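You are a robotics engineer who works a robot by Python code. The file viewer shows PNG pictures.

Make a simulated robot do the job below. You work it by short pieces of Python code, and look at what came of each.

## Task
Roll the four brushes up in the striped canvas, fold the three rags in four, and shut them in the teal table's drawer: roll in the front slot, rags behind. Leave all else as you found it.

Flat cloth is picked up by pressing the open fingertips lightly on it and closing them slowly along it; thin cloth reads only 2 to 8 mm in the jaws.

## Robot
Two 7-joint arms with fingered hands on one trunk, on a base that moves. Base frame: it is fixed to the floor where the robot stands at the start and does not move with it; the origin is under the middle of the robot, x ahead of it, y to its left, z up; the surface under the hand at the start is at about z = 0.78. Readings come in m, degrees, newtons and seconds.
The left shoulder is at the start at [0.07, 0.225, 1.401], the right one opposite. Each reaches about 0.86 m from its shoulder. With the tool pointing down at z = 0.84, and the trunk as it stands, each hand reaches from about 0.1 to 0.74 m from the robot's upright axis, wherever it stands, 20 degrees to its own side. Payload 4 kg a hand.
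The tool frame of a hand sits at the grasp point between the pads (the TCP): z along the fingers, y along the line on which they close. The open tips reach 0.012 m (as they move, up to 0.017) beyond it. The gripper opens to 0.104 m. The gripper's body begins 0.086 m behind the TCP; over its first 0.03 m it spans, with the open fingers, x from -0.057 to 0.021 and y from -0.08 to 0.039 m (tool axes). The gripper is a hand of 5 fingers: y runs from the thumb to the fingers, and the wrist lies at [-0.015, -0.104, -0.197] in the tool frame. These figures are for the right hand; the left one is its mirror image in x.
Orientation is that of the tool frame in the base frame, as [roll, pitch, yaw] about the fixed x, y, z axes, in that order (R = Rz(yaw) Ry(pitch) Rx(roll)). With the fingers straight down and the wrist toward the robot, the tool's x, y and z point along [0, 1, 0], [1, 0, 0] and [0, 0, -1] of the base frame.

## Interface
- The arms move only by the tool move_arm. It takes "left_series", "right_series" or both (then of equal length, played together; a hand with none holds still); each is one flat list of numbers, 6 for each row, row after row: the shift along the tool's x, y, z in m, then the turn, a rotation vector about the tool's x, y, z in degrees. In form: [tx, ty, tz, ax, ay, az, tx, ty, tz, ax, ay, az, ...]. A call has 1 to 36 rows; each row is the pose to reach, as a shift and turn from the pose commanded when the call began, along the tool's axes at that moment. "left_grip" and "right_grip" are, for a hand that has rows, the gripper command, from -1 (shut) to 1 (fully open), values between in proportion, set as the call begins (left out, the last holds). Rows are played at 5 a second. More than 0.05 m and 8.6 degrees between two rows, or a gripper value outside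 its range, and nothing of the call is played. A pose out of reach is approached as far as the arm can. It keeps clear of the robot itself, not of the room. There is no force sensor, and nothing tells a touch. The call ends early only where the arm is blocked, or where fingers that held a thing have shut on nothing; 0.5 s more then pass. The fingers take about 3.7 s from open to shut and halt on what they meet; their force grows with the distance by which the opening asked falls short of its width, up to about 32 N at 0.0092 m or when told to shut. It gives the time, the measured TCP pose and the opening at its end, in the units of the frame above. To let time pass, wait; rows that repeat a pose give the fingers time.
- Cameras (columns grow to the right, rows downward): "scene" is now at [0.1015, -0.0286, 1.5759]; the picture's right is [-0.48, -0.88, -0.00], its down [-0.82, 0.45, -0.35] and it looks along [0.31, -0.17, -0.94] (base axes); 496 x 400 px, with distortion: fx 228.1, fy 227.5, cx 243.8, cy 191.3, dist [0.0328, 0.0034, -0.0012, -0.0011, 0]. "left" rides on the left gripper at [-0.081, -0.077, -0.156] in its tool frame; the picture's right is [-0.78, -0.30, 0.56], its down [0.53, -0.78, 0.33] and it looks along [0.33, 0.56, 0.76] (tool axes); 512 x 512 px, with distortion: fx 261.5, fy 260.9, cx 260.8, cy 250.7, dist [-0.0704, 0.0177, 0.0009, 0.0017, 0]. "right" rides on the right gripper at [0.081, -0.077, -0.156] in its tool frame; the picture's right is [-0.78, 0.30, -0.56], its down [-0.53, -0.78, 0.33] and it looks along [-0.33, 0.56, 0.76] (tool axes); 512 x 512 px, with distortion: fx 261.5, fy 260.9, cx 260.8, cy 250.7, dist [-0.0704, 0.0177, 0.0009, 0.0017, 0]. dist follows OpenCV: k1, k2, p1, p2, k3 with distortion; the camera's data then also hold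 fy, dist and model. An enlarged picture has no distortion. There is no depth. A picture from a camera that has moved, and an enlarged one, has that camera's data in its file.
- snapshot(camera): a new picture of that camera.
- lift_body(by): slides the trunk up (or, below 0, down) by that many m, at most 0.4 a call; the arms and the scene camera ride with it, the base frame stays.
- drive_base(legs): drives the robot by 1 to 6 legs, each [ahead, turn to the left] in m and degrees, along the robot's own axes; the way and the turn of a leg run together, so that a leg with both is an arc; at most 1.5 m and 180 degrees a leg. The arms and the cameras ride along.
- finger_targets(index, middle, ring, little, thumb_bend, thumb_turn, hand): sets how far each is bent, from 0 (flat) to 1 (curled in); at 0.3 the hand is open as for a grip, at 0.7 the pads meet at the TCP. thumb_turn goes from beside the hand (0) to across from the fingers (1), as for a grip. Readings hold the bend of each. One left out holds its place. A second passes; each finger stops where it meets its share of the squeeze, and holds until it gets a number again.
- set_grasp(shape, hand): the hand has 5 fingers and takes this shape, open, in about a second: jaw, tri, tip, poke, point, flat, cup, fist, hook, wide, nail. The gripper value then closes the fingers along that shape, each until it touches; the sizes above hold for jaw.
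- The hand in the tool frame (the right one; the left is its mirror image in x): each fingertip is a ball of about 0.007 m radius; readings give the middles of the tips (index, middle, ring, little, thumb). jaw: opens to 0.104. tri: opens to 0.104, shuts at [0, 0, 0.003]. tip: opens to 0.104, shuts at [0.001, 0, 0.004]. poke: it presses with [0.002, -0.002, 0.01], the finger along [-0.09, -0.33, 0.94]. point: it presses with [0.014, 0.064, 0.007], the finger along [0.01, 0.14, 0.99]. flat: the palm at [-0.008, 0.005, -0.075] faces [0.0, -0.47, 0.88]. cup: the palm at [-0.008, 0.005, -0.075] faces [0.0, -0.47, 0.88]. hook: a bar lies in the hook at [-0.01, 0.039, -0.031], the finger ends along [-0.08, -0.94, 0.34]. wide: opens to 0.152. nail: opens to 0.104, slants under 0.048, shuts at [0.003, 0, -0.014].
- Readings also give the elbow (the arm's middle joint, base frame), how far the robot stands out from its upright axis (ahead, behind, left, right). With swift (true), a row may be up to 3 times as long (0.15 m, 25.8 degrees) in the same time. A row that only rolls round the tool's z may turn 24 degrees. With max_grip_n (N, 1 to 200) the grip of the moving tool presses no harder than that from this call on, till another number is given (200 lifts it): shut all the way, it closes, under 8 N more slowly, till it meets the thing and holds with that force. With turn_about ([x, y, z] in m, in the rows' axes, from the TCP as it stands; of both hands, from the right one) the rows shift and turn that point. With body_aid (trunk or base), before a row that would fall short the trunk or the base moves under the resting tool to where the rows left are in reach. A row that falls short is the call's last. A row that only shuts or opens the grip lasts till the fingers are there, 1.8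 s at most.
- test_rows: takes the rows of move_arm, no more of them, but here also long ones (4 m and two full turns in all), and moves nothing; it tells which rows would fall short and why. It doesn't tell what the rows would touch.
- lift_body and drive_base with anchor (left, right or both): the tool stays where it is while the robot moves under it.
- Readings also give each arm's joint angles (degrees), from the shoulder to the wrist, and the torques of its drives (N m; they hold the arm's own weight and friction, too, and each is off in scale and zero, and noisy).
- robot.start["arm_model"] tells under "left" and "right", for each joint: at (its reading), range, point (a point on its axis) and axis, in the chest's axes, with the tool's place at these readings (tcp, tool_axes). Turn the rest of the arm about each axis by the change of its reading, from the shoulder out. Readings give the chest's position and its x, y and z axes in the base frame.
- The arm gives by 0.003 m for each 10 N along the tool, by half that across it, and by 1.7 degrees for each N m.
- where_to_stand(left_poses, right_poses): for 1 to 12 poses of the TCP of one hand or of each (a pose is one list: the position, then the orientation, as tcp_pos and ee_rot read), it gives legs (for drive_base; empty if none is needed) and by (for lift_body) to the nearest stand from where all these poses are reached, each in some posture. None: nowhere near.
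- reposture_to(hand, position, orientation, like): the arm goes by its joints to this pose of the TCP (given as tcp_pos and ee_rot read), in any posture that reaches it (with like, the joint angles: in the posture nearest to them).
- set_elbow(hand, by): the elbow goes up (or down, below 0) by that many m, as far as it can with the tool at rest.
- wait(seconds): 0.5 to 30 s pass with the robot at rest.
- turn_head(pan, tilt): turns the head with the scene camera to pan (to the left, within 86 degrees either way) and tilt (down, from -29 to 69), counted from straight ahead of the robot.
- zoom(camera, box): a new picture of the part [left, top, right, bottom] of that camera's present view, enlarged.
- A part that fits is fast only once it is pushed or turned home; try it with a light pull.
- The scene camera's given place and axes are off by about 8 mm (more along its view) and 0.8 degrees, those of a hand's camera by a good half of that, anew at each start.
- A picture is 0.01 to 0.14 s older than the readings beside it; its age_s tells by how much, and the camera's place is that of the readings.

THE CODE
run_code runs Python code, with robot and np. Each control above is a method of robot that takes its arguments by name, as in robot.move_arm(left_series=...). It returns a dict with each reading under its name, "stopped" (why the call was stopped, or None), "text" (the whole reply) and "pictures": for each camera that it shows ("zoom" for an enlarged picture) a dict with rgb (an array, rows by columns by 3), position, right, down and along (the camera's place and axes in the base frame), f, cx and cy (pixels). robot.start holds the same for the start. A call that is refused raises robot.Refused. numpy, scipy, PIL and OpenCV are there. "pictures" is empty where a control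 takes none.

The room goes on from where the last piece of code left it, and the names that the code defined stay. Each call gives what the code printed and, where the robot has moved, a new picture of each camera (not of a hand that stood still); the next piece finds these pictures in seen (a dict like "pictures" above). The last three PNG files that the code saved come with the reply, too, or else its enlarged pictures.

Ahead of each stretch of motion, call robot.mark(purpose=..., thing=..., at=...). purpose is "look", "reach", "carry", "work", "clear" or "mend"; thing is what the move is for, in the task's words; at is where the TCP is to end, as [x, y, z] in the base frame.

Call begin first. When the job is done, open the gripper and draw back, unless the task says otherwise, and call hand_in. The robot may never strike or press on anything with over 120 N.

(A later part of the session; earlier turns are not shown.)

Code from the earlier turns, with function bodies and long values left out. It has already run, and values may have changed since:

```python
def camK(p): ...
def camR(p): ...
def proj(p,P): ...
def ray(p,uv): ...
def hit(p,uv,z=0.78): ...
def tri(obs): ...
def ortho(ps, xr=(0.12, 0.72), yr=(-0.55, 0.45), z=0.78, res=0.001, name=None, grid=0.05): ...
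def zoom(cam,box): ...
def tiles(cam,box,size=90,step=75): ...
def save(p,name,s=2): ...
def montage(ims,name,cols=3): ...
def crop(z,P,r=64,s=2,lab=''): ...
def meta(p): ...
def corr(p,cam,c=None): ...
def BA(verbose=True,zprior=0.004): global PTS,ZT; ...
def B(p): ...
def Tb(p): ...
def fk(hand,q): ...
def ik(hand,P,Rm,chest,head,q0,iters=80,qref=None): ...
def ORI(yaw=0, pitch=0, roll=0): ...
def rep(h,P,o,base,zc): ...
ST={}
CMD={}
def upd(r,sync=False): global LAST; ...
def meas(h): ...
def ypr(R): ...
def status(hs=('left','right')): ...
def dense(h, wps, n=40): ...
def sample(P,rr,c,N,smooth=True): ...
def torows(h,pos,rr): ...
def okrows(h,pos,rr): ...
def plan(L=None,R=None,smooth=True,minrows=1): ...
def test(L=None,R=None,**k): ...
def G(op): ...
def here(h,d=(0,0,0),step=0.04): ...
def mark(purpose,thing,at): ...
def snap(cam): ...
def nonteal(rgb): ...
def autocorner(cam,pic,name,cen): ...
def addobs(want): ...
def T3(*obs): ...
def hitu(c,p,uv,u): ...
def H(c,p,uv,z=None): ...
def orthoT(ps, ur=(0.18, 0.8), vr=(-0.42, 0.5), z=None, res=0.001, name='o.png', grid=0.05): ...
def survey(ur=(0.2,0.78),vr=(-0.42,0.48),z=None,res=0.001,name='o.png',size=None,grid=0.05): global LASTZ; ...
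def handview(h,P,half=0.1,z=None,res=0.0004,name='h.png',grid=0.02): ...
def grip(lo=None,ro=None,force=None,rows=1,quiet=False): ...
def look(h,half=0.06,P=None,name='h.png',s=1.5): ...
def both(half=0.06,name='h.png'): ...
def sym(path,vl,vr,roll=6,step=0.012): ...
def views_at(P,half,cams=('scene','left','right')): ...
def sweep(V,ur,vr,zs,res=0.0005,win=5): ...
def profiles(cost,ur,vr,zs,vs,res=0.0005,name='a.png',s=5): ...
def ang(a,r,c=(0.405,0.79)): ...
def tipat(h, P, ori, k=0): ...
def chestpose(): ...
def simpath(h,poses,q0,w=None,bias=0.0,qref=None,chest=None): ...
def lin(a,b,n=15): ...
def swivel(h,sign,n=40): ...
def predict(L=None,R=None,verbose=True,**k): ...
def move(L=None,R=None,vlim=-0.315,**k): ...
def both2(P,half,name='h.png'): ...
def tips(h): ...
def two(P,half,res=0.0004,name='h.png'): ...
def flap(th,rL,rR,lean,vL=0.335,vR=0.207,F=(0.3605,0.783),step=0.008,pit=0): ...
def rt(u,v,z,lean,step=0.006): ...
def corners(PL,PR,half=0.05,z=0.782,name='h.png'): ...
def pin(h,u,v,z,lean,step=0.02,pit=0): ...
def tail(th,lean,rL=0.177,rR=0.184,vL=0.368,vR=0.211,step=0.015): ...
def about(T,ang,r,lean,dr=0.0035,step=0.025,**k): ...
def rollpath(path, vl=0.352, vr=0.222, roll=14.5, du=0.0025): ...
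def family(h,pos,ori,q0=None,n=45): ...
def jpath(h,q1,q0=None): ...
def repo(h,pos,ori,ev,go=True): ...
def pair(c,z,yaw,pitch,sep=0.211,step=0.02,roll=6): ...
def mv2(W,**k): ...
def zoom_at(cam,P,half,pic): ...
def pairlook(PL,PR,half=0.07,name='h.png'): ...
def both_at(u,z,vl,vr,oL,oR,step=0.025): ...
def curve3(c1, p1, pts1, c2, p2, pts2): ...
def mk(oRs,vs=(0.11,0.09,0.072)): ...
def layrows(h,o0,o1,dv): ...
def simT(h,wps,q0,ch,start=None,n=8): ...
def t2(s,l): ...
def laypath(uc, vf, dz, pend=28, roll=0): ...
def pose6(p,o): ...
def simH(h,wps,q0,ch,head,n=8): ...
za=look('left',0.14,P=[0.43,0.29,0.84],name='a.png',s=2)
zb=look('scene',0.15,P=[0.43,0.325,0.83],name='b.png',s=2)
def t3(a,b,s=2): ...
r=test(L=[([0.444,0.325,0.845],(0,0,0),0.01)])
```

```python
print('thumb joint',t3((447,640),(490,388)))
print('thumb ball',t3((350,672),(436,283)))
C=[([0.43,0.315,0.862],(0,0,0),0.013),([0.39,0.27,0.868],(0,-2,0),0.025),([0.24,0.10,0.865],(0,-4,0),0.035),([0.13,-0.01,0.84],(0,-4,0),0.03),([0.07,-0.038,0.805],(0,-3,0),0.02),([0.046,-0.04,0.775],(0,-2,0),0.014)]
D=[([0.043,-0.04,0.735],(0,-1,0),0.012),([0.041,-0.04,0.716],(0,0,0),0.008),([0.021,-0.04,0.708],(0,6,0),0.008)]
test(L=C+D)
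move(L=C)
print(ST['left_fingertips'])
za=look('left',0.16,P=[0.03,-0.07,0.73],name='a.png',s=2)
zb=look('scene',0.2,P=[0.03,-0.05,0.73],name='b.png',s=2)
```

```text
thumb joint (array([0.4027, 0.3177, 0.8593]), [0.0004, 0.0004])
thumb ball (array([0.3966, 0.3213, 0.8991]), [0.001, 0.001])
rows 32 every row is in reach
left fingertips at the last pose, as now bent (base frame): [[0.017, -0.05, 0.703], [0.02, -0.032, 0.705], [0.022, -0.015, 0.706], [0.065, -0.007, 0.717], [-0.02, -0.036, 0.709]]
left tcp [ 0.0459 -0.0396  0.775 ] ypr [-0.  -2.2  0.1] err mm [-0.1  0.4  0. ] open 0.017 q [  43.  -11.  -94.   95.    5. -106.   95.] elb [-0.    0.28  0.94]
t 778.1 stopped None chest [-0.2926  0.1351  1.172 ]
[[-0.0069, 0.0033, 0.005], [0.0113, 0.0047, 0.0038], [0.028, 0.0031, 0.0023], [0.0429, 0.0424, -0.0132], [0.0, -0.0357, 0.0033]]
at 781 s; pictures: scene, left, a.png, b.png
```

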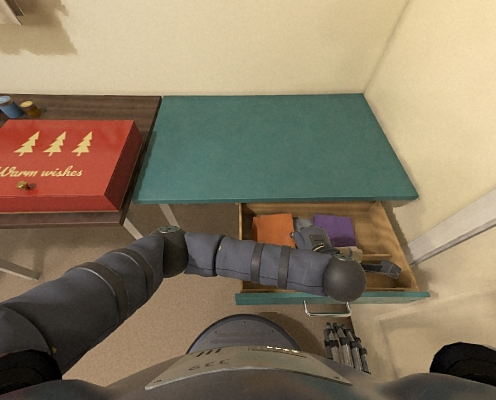

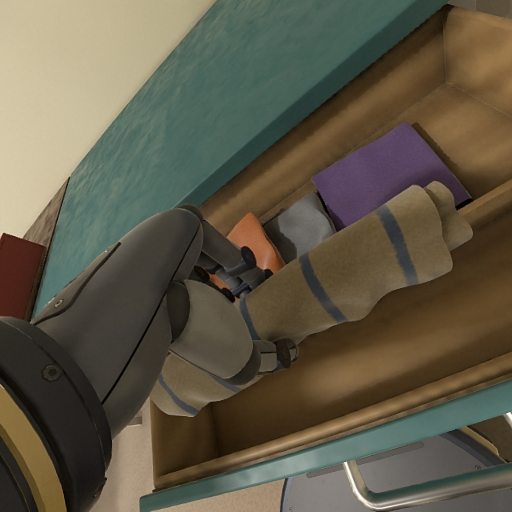

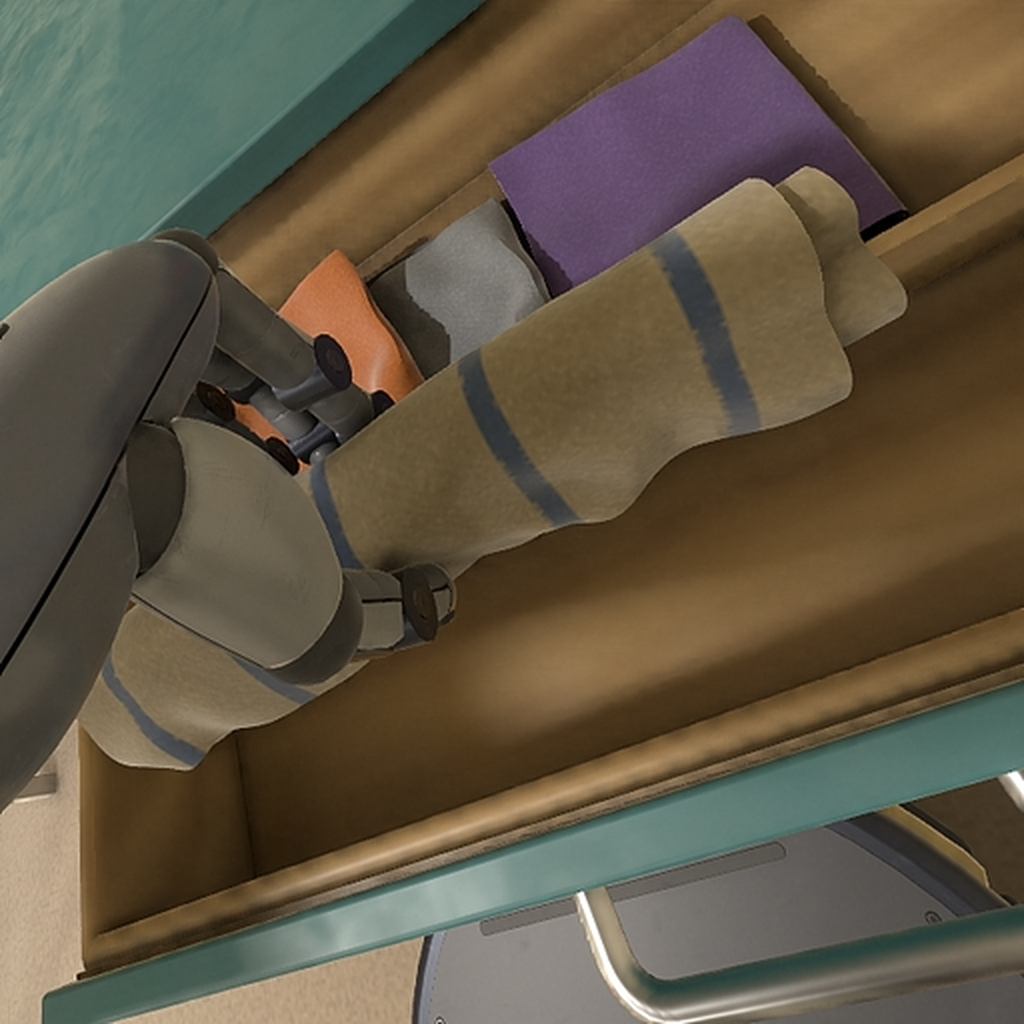

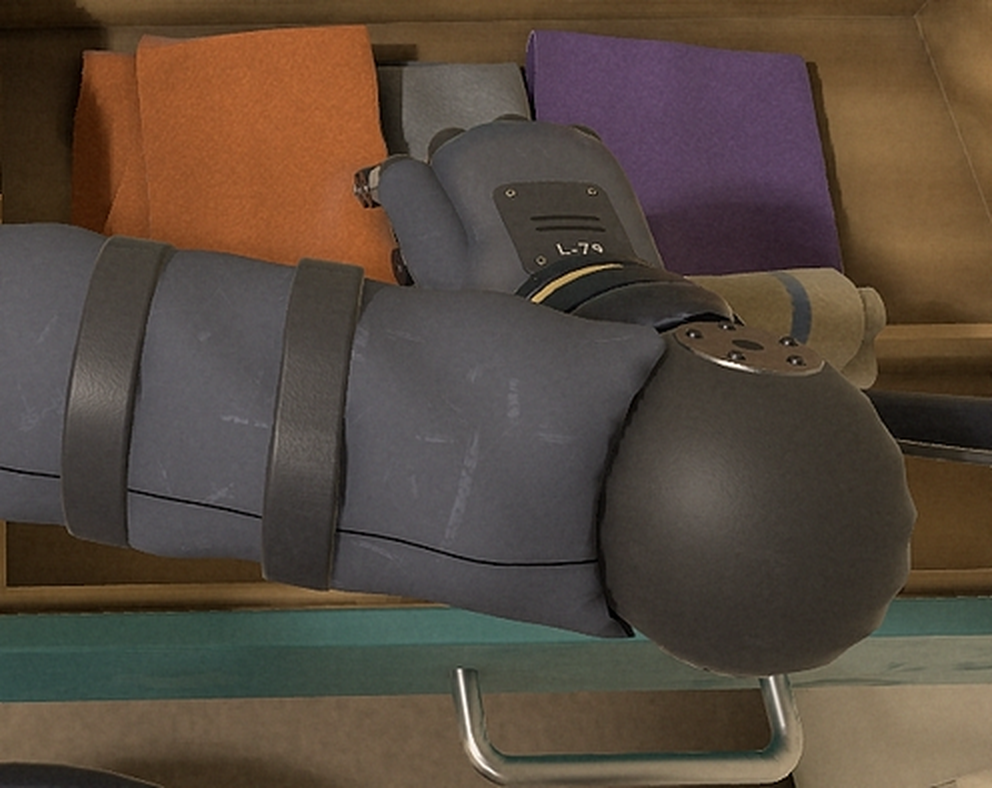

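```python
for z in [0.74,0.745,0.75]:
    print(z,'wall inner top',np.round(H('left',za,np.array([(100,935),(600,762),(1020,610)])/2,z),4).tolist(), 'scene',np.round(H('scene',zb,np.array([(8,588),(950,572)])/2,z),4).tolist())
print('divider top near edge',np.round(H('left',za,np.array([(895,258),(1020,178)])/2,0.703),4))
print('divider foot',np.round(H('left',za,np.array([(905,318),(1020,243)])/2,0.667),4))
print('right top',t3((755,178),(832,268)))
print('inner near',t3((905,300),(872,388)))
```

```text
0.74 wall inner top [[-0.0354, 0.1382, 0.74], [-0.0361, -0.0565, 0.74], [-0.0354, -0.1506, 0.74]] scene [[-0.0349, 0.1359, 0.74], [-0.0355, -0.1901, 0.74]]
0.745 wall inner top [[-0.0354, 0.1314, 0.745], [-0.036, -0.0582, 0.745], [-0.0354, -0.1498, 0.745]] scene [[-0.036, 0.1359, 0.745], [-0.0365, -0.1875, 0.745]]
0.75 wall inner top [[-0.0353, 0.1246, 0.75], [-0.036, -0.0598, 0.75], [-0.0354, -0.149, 0.75]] scene [[-0.0371, 0.1359, 0.75], [-0.0376, -0.1848, 0.75]]
divider top near edge [[ 0.0563 -0.1936  0.703 ]
 [ 0.0593 -0.2298  0.703 ]]
divider foot [[ 0.0505 -0.1941  0.667 ]
 [ 0.055  -0.2324  0.667 ]]
right top (array([ 0.0595, -0.1617,  0.7791]), [0.0, 0.0])
inner near (array([ 0.0193, -0.1669,  0.7714]), [0.0006, 0.0006])
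at 781 s; pictures: none, as the robot has not moved
```

```python
D=[([0.040,-0.04,0.738],(-2,-1,0),0.013),([0.038,-0.04,0.716],(-2.5,0,0),0.008),([0.021,-0.04,0.708],(-2.5,6,0),0.007)]
move(L=D)
print(ST['left_fingertips']); print(tips('left'))
za=look('left',0.16,P=[0.01,-0.07,0.69],name='a.png',s=2)
zb=look('scene',0.2,P=[0.02,-0.05,0.70],name='b.png',s=2)
```

```text
left tcp [ 0.0218 -0.0391  0.7084] ypr [-2.4  6.   0. ] err mm [0.8 0.9 0.4] open 0.017 q [ 32.  -9. -90.  88.   2. -96.  88.] elb [-0.05  0.29  0.9 ]
t 786.8 stopped None chest [-0.2926  0.1351  1.1727]
[[-0.0069, 0.0033, 0.005], [0.0113, 0.0047, 0.0038], [0.028, 0.0031, 0.0023], [0.0429, 0.0424, -0.0132], [0.0, -0.0357, 0.0033]]
[[ 0.0243 -0.0461  0.7031]
 [ 0.0265 -0.028   0.7041]
 [ 0.0258 -0.0112  0.7058]
 [ 0.0671  0.002   0.7171]
 [-0.014  -0.0376  0.7088]]
at 788 s; pictures: scene, left, a.png, b.png
```

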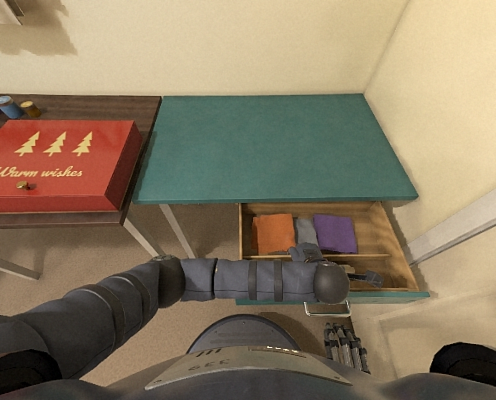

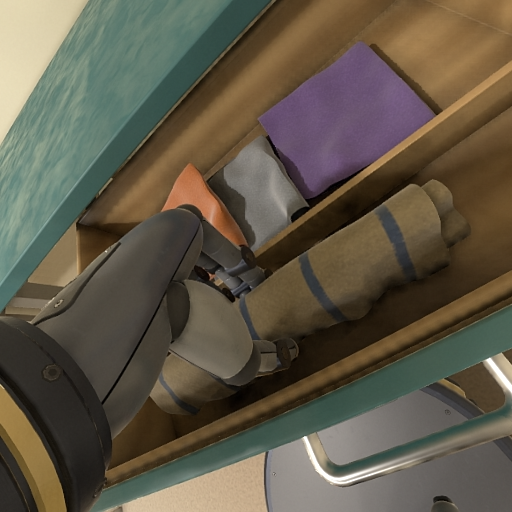

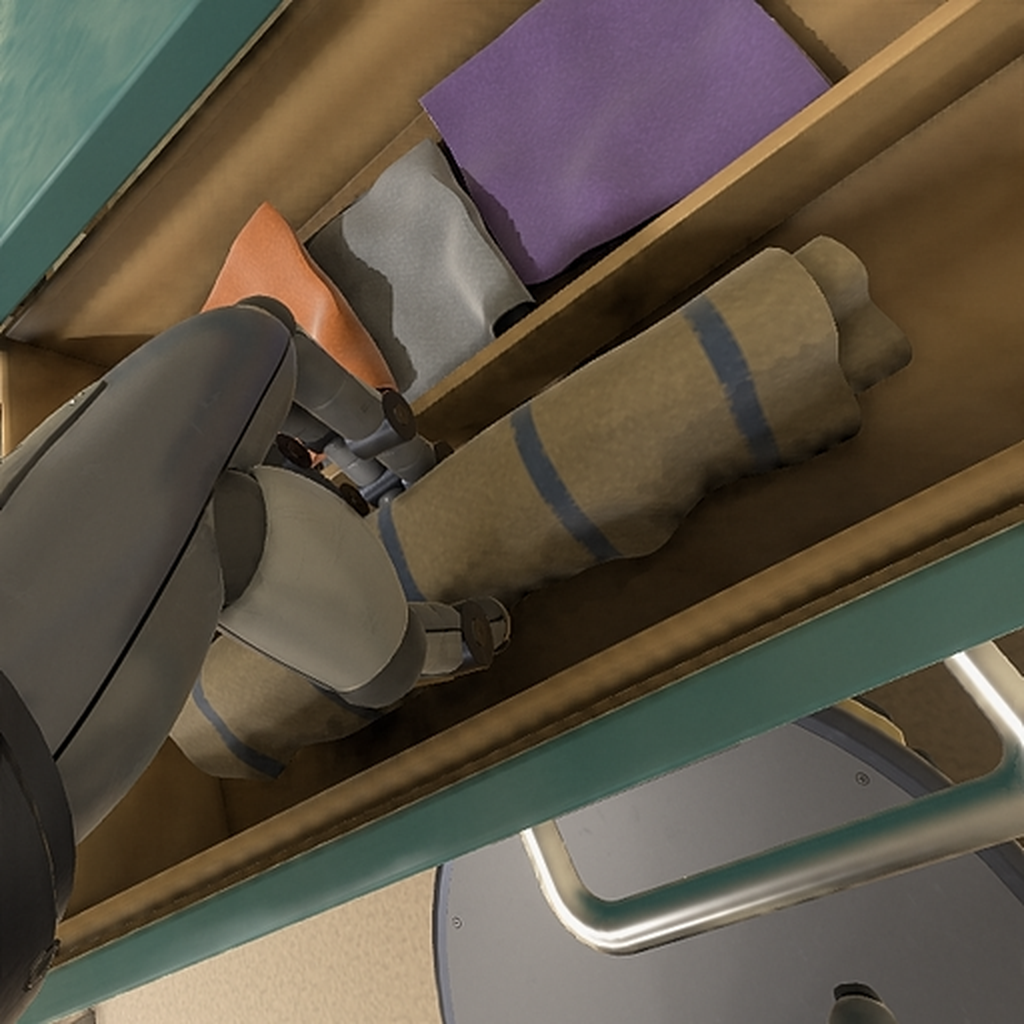

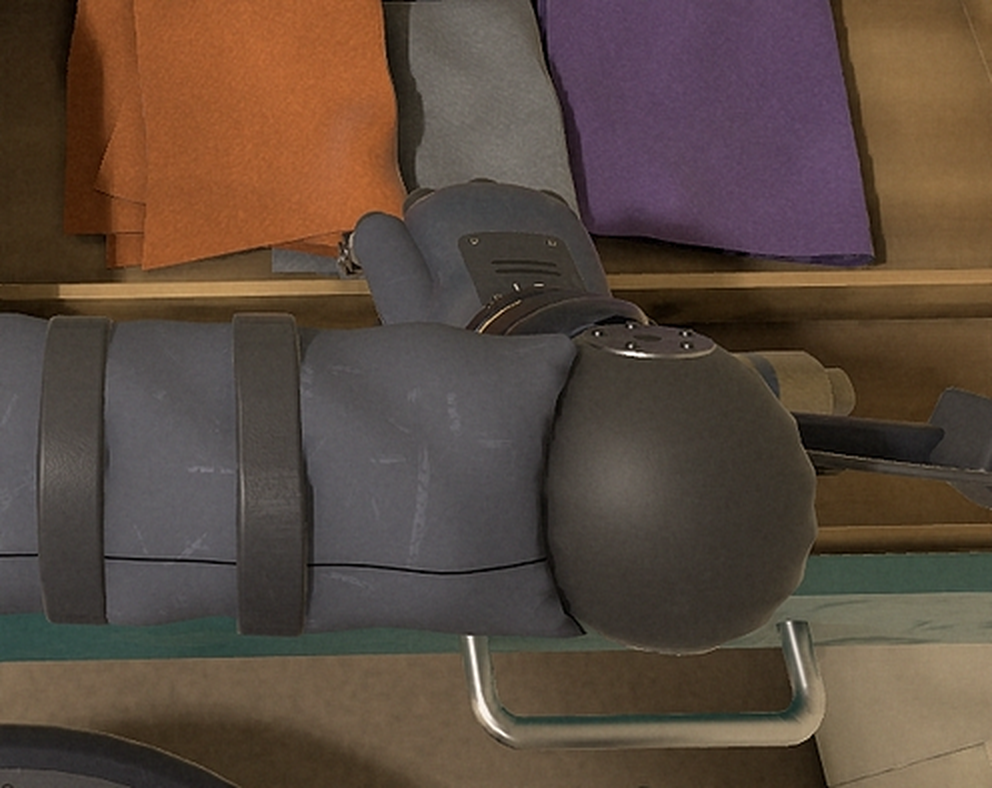

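```python
move(L=[([0.027,-0.04,0.6985],(-2.5,-5,0),0.004,3)])
print(ST['left_fingertips']); print(tips('left'))
za=look('left',0.16,P=[0.01,-0.07,0.69],name='a.png',s=2)
```

```text
left tcp [ 0.0282 -0.0396  0.6991] ypr [-2.4 -4.9  0.1] err mm [1.2 0.4 0.6] open 0.017 q [ 31.  -9. -96.  87. -10. -95.  93.] elb [-0.06  0.29  0.89]
t 788.8 stopped None chest [-0.2926  0.1351  1.1716]
[[-0.0069, 0.0033, 0.005], [0.0113, 0.0047, 0.0038], [0.028, 0.0031, 0.0023], [0.0429, 0.0424, -0.0132], [0.0, -0.0357, 0.0033]]
[[ 0.0316 -0.0467  0.6944]
 [ 0.0337 -0.0285  0.6957]
 [ 0.0326 -0.0118  0.6971]
 [ 0.0711  0.0015  0.7159]
 [-0.0071 -0.0381  0.6928]]
at 790 s; pictures: scene, left, a.png
```

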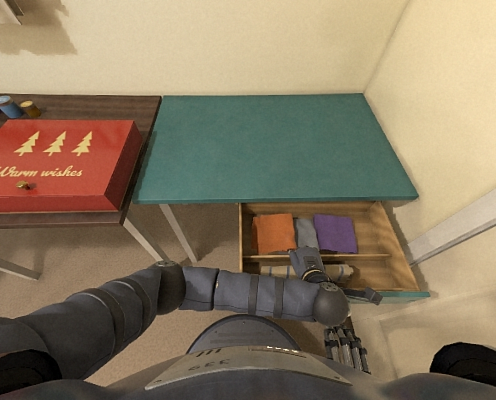

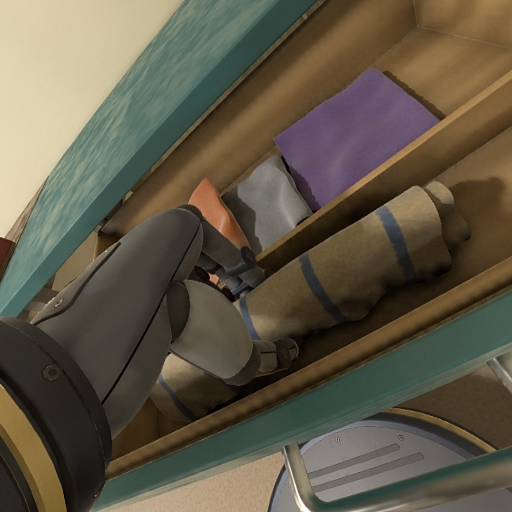

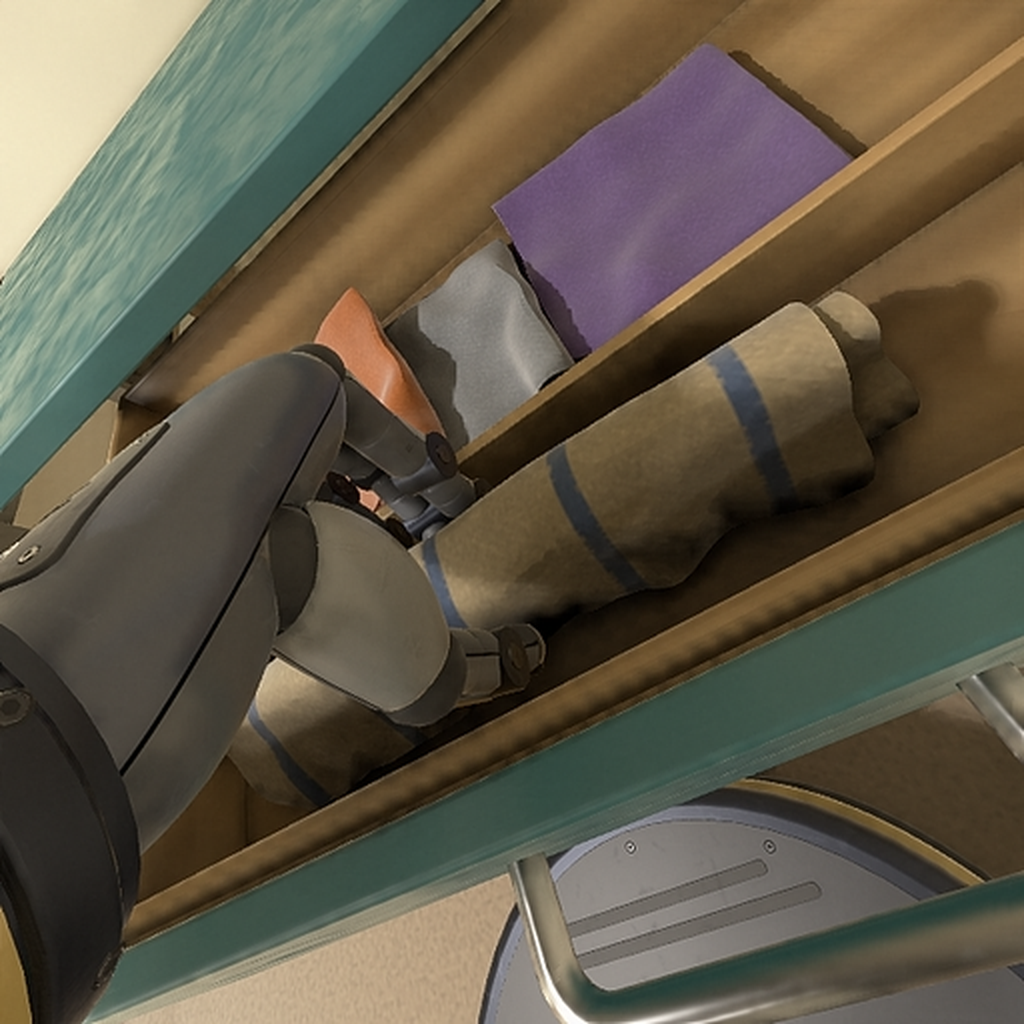

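```python
mark('clear','canvas roll',[0.03,-0.04,0.80])
move(L=[([0.0155,-0.04,0.708],(-2.5,8,0),0.002)],lo=0.052)
print(ST['left_fingertips']); print(tips('left'))
za=look('left',0.16,P=[0.01,-0.07,0.69],name='a.png',s=2)
```

```text
left tcp [ 0.0144 -0.0408  0.7118] ypr [-2.4  7.4  0.1] err mm [-1.1 -0.8  3.8] open 0.0515 q [ 31.  -9. -88.  89.   1. -97.  87.] elb [-0.06  0.29  0.9 ]
t 793.3 stopped None chest [-0.2936  0.1355  1.1714]
[[-0.0062, 0.0332, 0.0046], [0.0113, 0.0347, 0.0037], [0.0267, 0.0327, -0.0004], [0.0415, 0.0349, -0.0112], [0.0005, -0.0329, 0.0023]]
[[ 0.0464 -0.0483  0.703 ]
 [ 0.0488 -0.0309  0.7037]
 [ 0.0479 -0.0154  0.708 ]
 [ 0.0521 -0.0008  0.7185]
 [-0.0185 -0.0389  0.7138]]
at 793 s; pictures: scene, left, a.png
```

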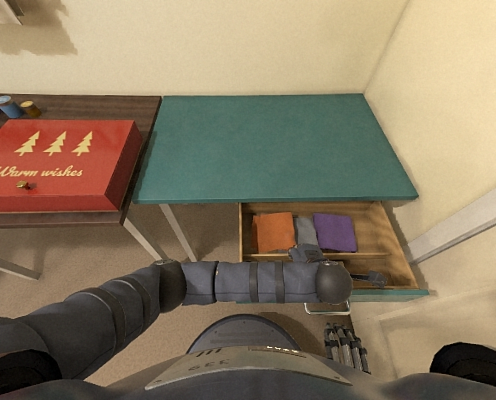

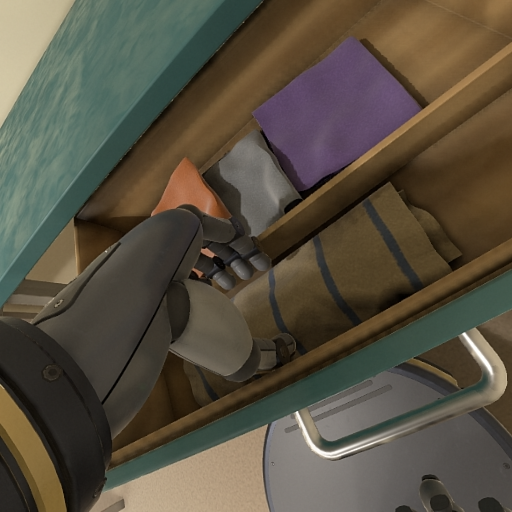

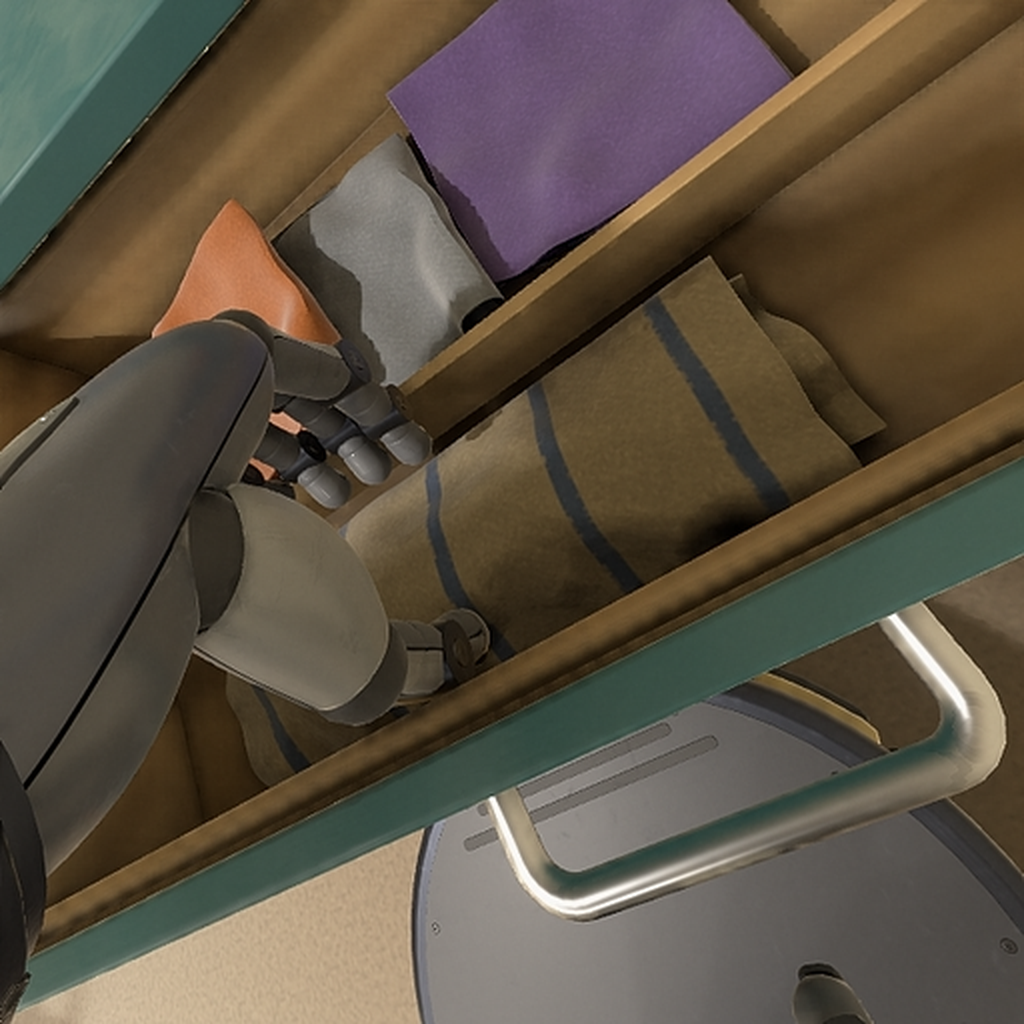

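```python
move(L=[([0.0155,-0.04,0.73],(-2.5,7,0),0.012),([0.025,-0.04,0.775],(-2.5,3,0),0.025),([0.07,-0.06,0.82],(-10,-8,0),0.035)])
za=look('left',0.18,P=[0.015,-0.05,0.68],name='a.png',s=2)
zb=look('scene',0.2,P=[0.02,-0.05,0.70],name='b.png',s=2)
```

```text
left tcp [ 0.0704 -0.0595  0.8198] ypr [-9.8 -7.9 -0. ] err mm [ 0.4  0.5 -0.2] open 0.0524 q [  42.  -11.  -88.   98.   -3. -102.   80.] elb [-0.01  0.28  0.93]
t 795.7 stopped None chest [-0.2927  0.1352  1.172 ]
at 796 s; pictures: scene, left, a.png, b.png
```

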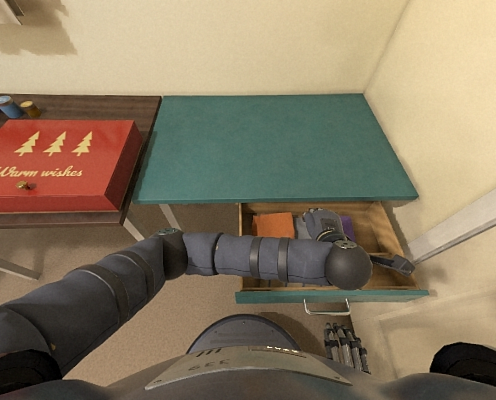

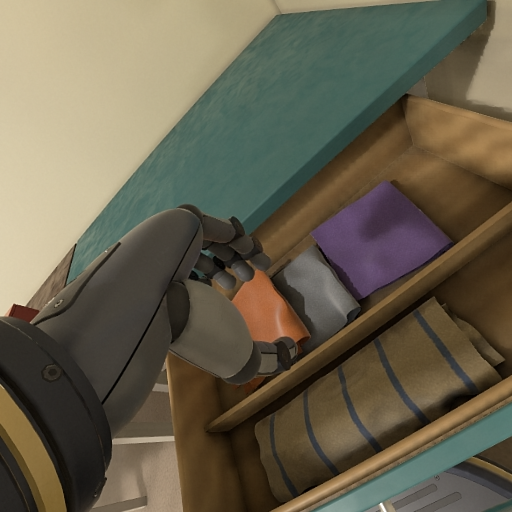

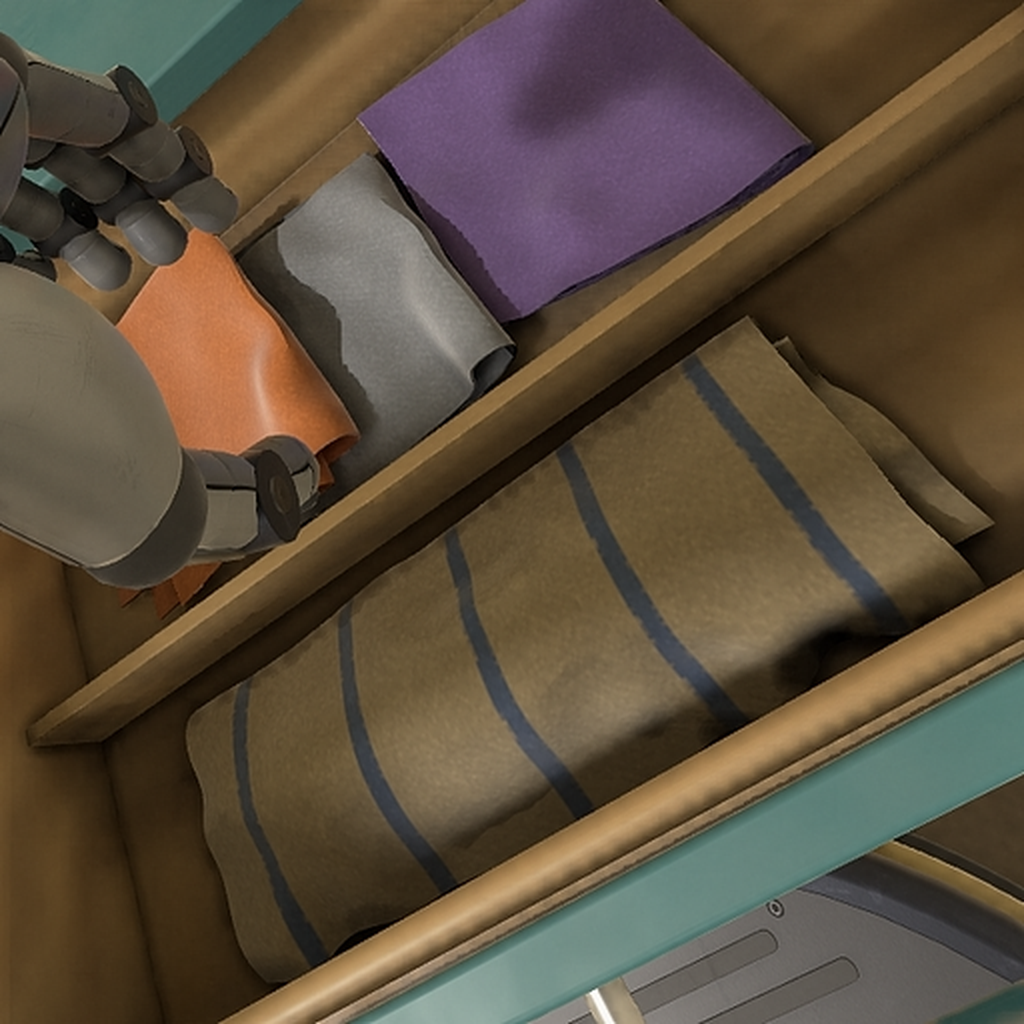

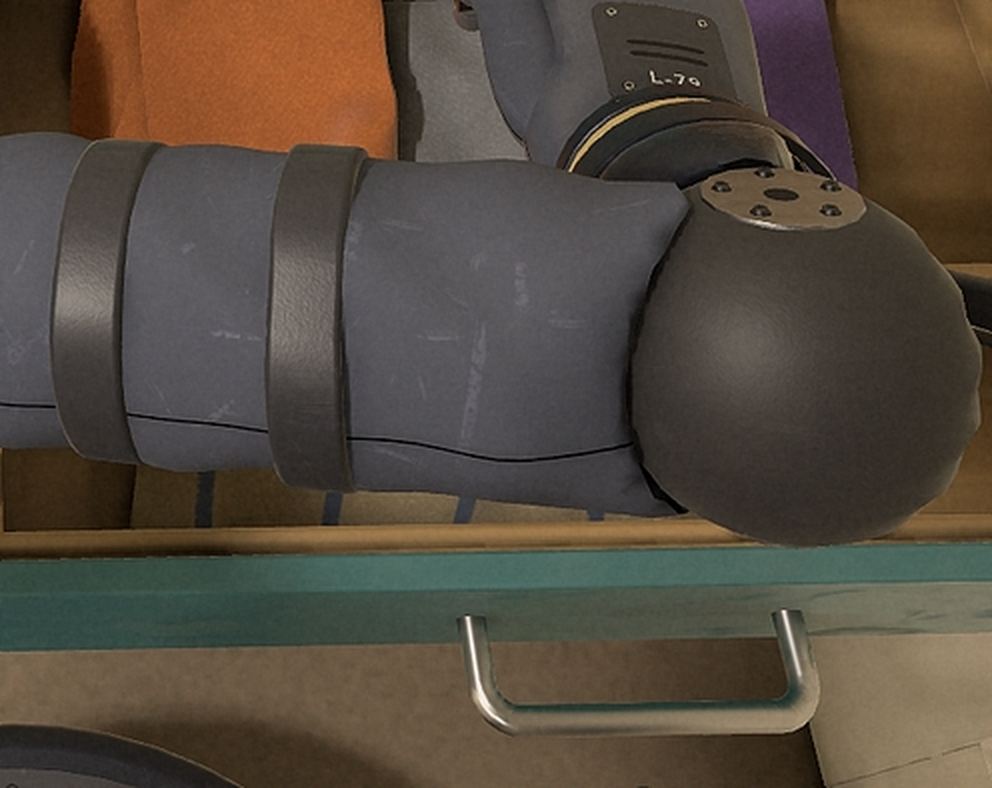

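```python
pl=snap('left')
orthoT([('left',pl)],(-0.06,0.10),(-0.22,0.14),0.68,0.00035,'a.png',0.02)
za=look('left',0.06,P=[0.015,-0.16,0.68],name='b.png',s=2)
zb=look('left',0.07,P=[0.015,0.09,0.68],name='c.png',s=2)
```

```text
at 796 s; pictures: a.png, b.png, c.png
```

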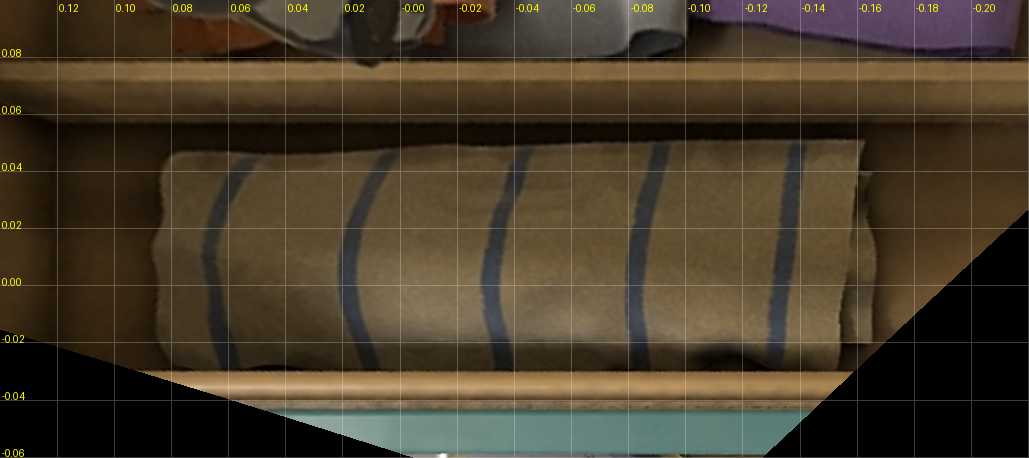

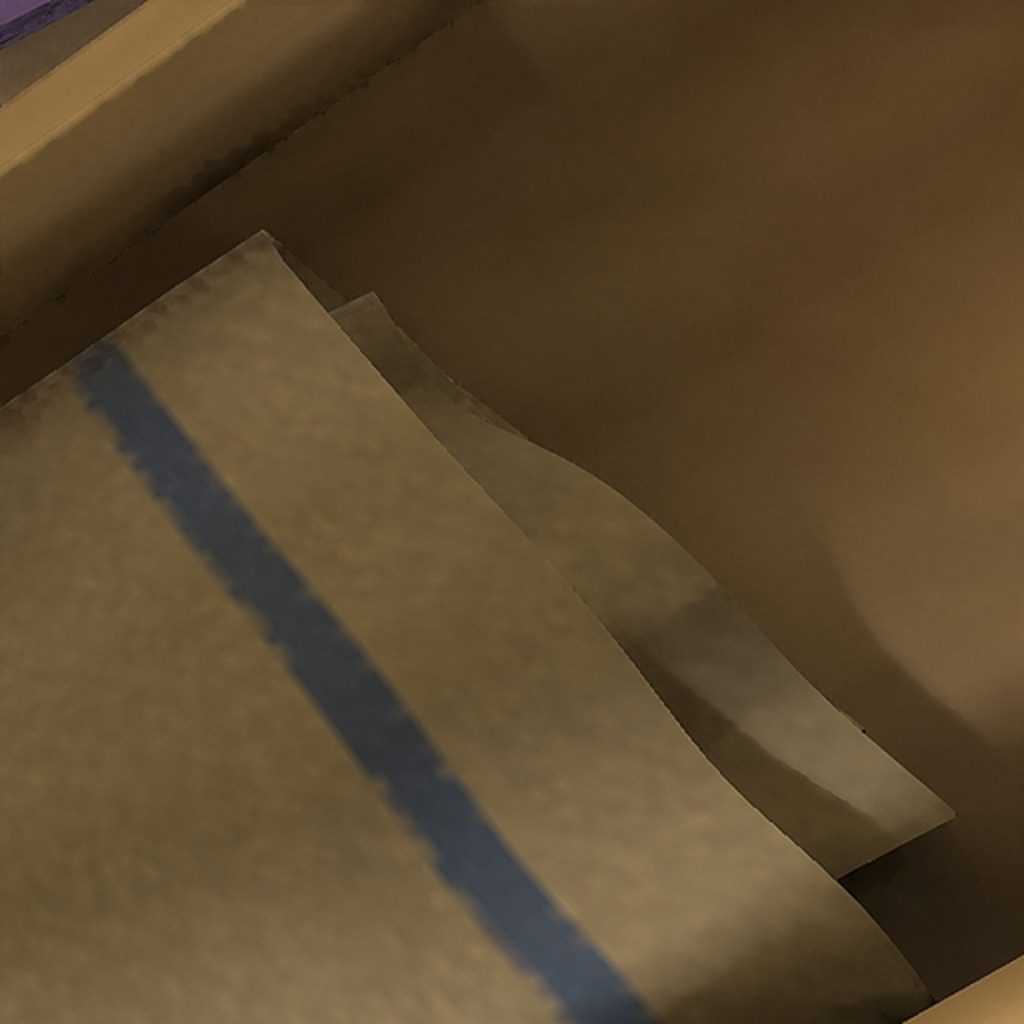

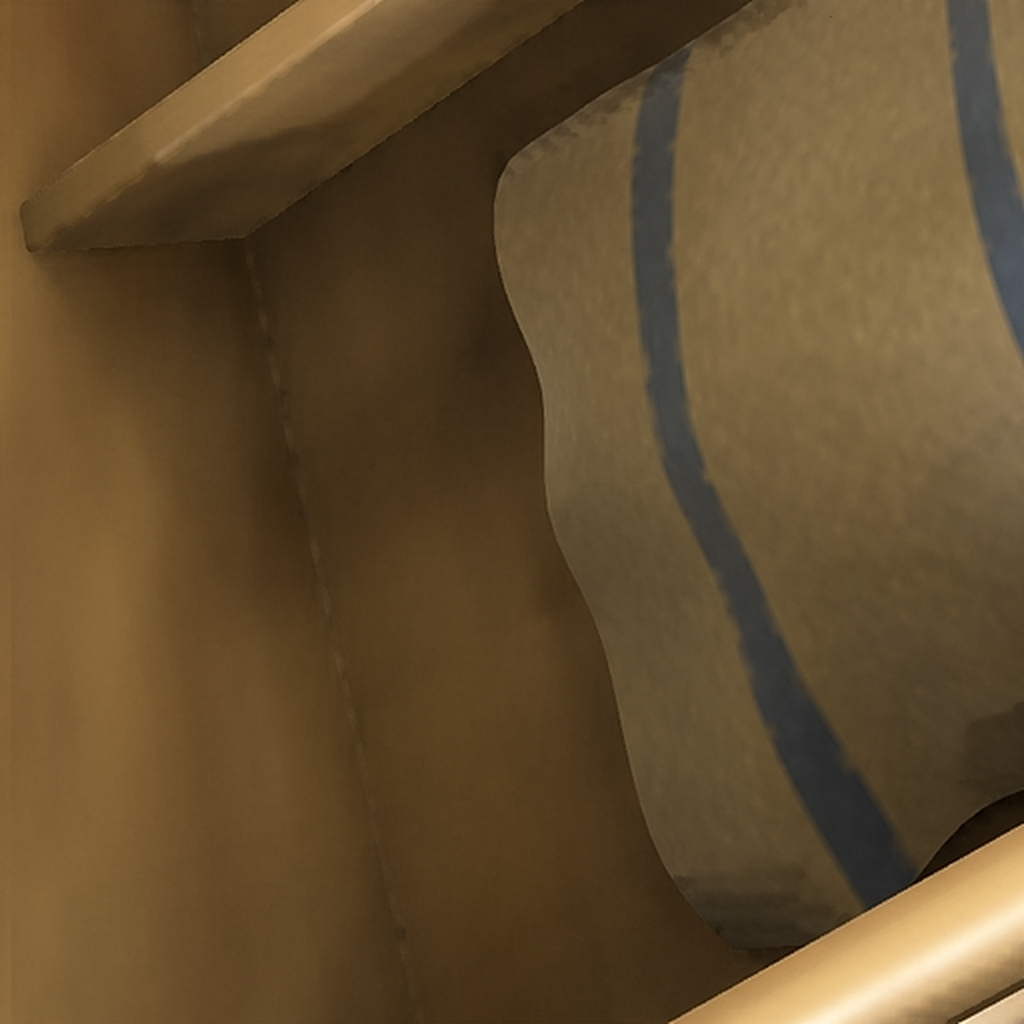

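```python
za=look('right',0.08,P=[-0.08,-0.08,0.70],name='a.png',s=2)
zb=look('scene',0.1,P=[-0.07,-0.08,0.71],name='b.png',s=2)
orthoT([('scene',zb)],(-0.12,-0.02),(-0.16,0.0),0.7013,0.0002,'c.png',0.01)
status()
```

```text
left tcp [ 0.0704 -0.0595  0.8198] ypr [-9.8 -7.9 -0. ] err mm [ 0.4  0.5 -0.2] open 0.0524 q [  42.  -11.  -88.   98.   -3. -102.   80.] elb [-0.01  0.28  0.93]
right tcp [-0.1247 -0.0707  0.705 ] ypr [ -0.5 -78.    0.5] err mm [ 0.5 -0.  -0.1] open 0.0264 q [-45.  12. -19.  72.  18.  92. -14.] elb [-0.44 -0.15  0.93]
t 795.7 stopped None chest [-0.2927  0.1352  1.172 ]
at 796 s; pictures: a.png, b.png, c.png
```

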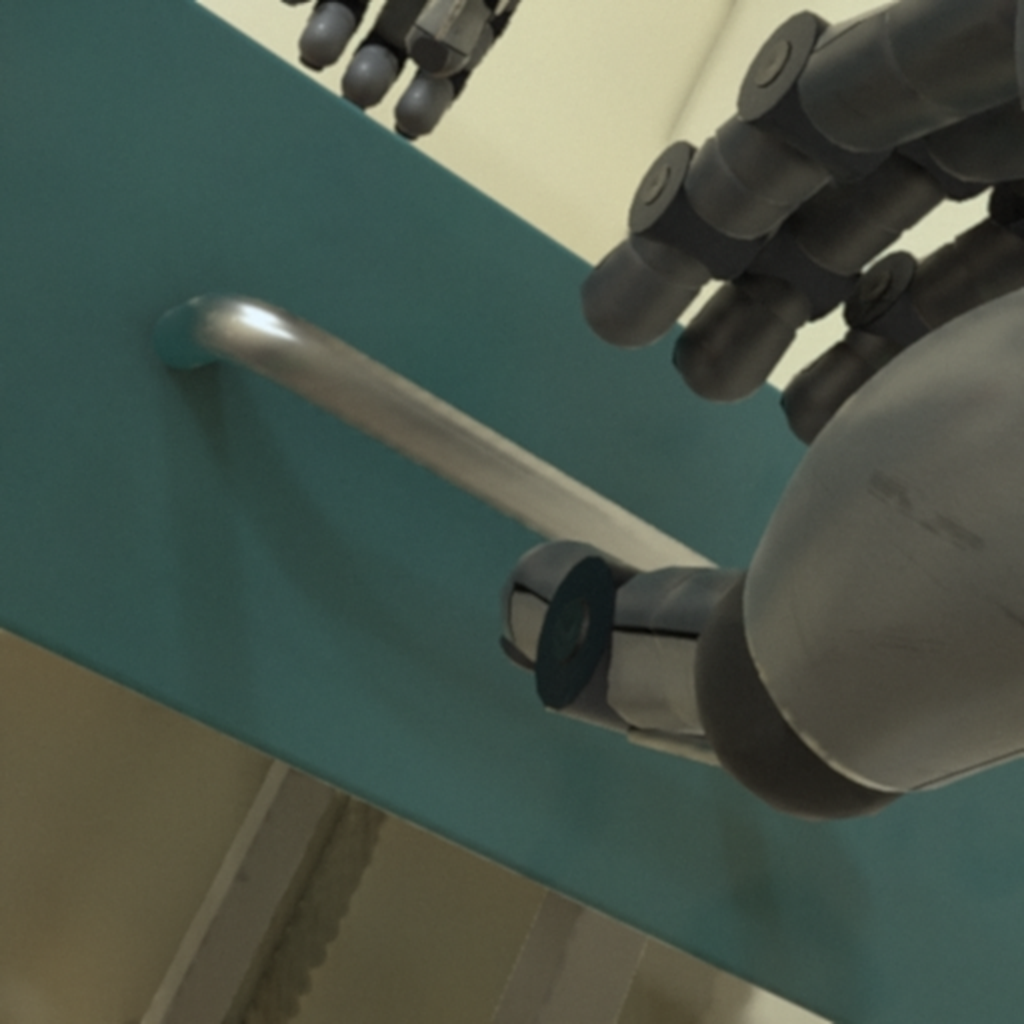

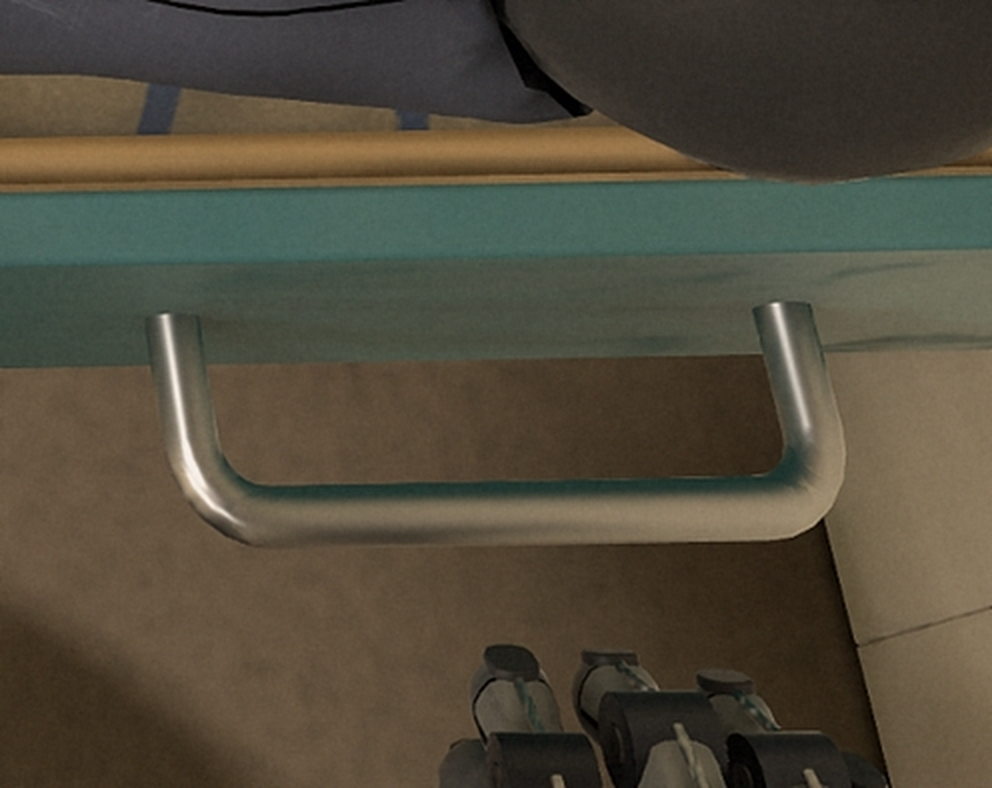

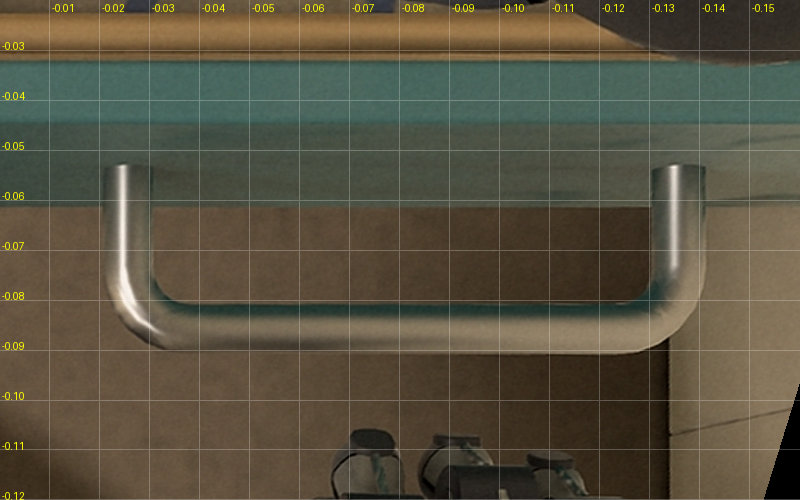

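```python
oH=(0,-78,0)
WL=[([0.075,0.03,0.86],(-28,-8,0),0.04),([0.06,0.21,0.88],(-60,-5,0),0.04)]
WR=[([-0.103,-0.07,0.7015],oH,0.008),([-0.0785,-0.07,0.7012],oH,0.006)]
predict(WL,WR,True)
mark('reach','drawer handle',[-0.0785,-0.07,0.7012])
move(L=WL,R=WR,lo=0.08)
za=look('left',0.06,P=[0.013,0.085,0.68],name='a.png',s=2)
zr=look('right',0.07,P=[-0.08,-0.07,0.70],name='b.png',s=1.5)
zb=look('scene',0.24,P=[0.07,-0.07,0.68],name='c.png',s=2)
```

```text
left end q [ 57.  57. -80. 140.  47. -53.  27.] elbow end [-0.05  0.63  1.07] v range [0.292 0.626] zmin 0.935 wrist v min -0.005 wrist zmin 1.008
right end q [-41.  12. -19.  74.  18.  86. -14.] elbow end [-0.42 -0.15  0.91] v range [-0.153 -0.153] zmin 0.915 wrist v min -0.085 wrist zmin 0.64
left tcp [0.0602 0.2112 0.8805] ypr [-60.2  -5.4   0. ] err mm [0.2 1.2 0.5] open 0.0784 q [ 58.  58. -81. 140.  48. -52.  26.] elb [-0.06  0.63  1.07]
right tcp [-0.0783 -0.0701  0.7009] ypr [ -0.5 -78.    0.5] err mm [ 0.2 -0.1 -0.3] open 0.0264 q [-41.  12. -19.  74.  18.  86. -14.] elb [-0.42 -0.15  0.91]
t 797.9 stopped None chest [-0.2927  0.1353  1.1715]
at 798 s; pictures: scene, right, left, a.png, b.png, c.png
```

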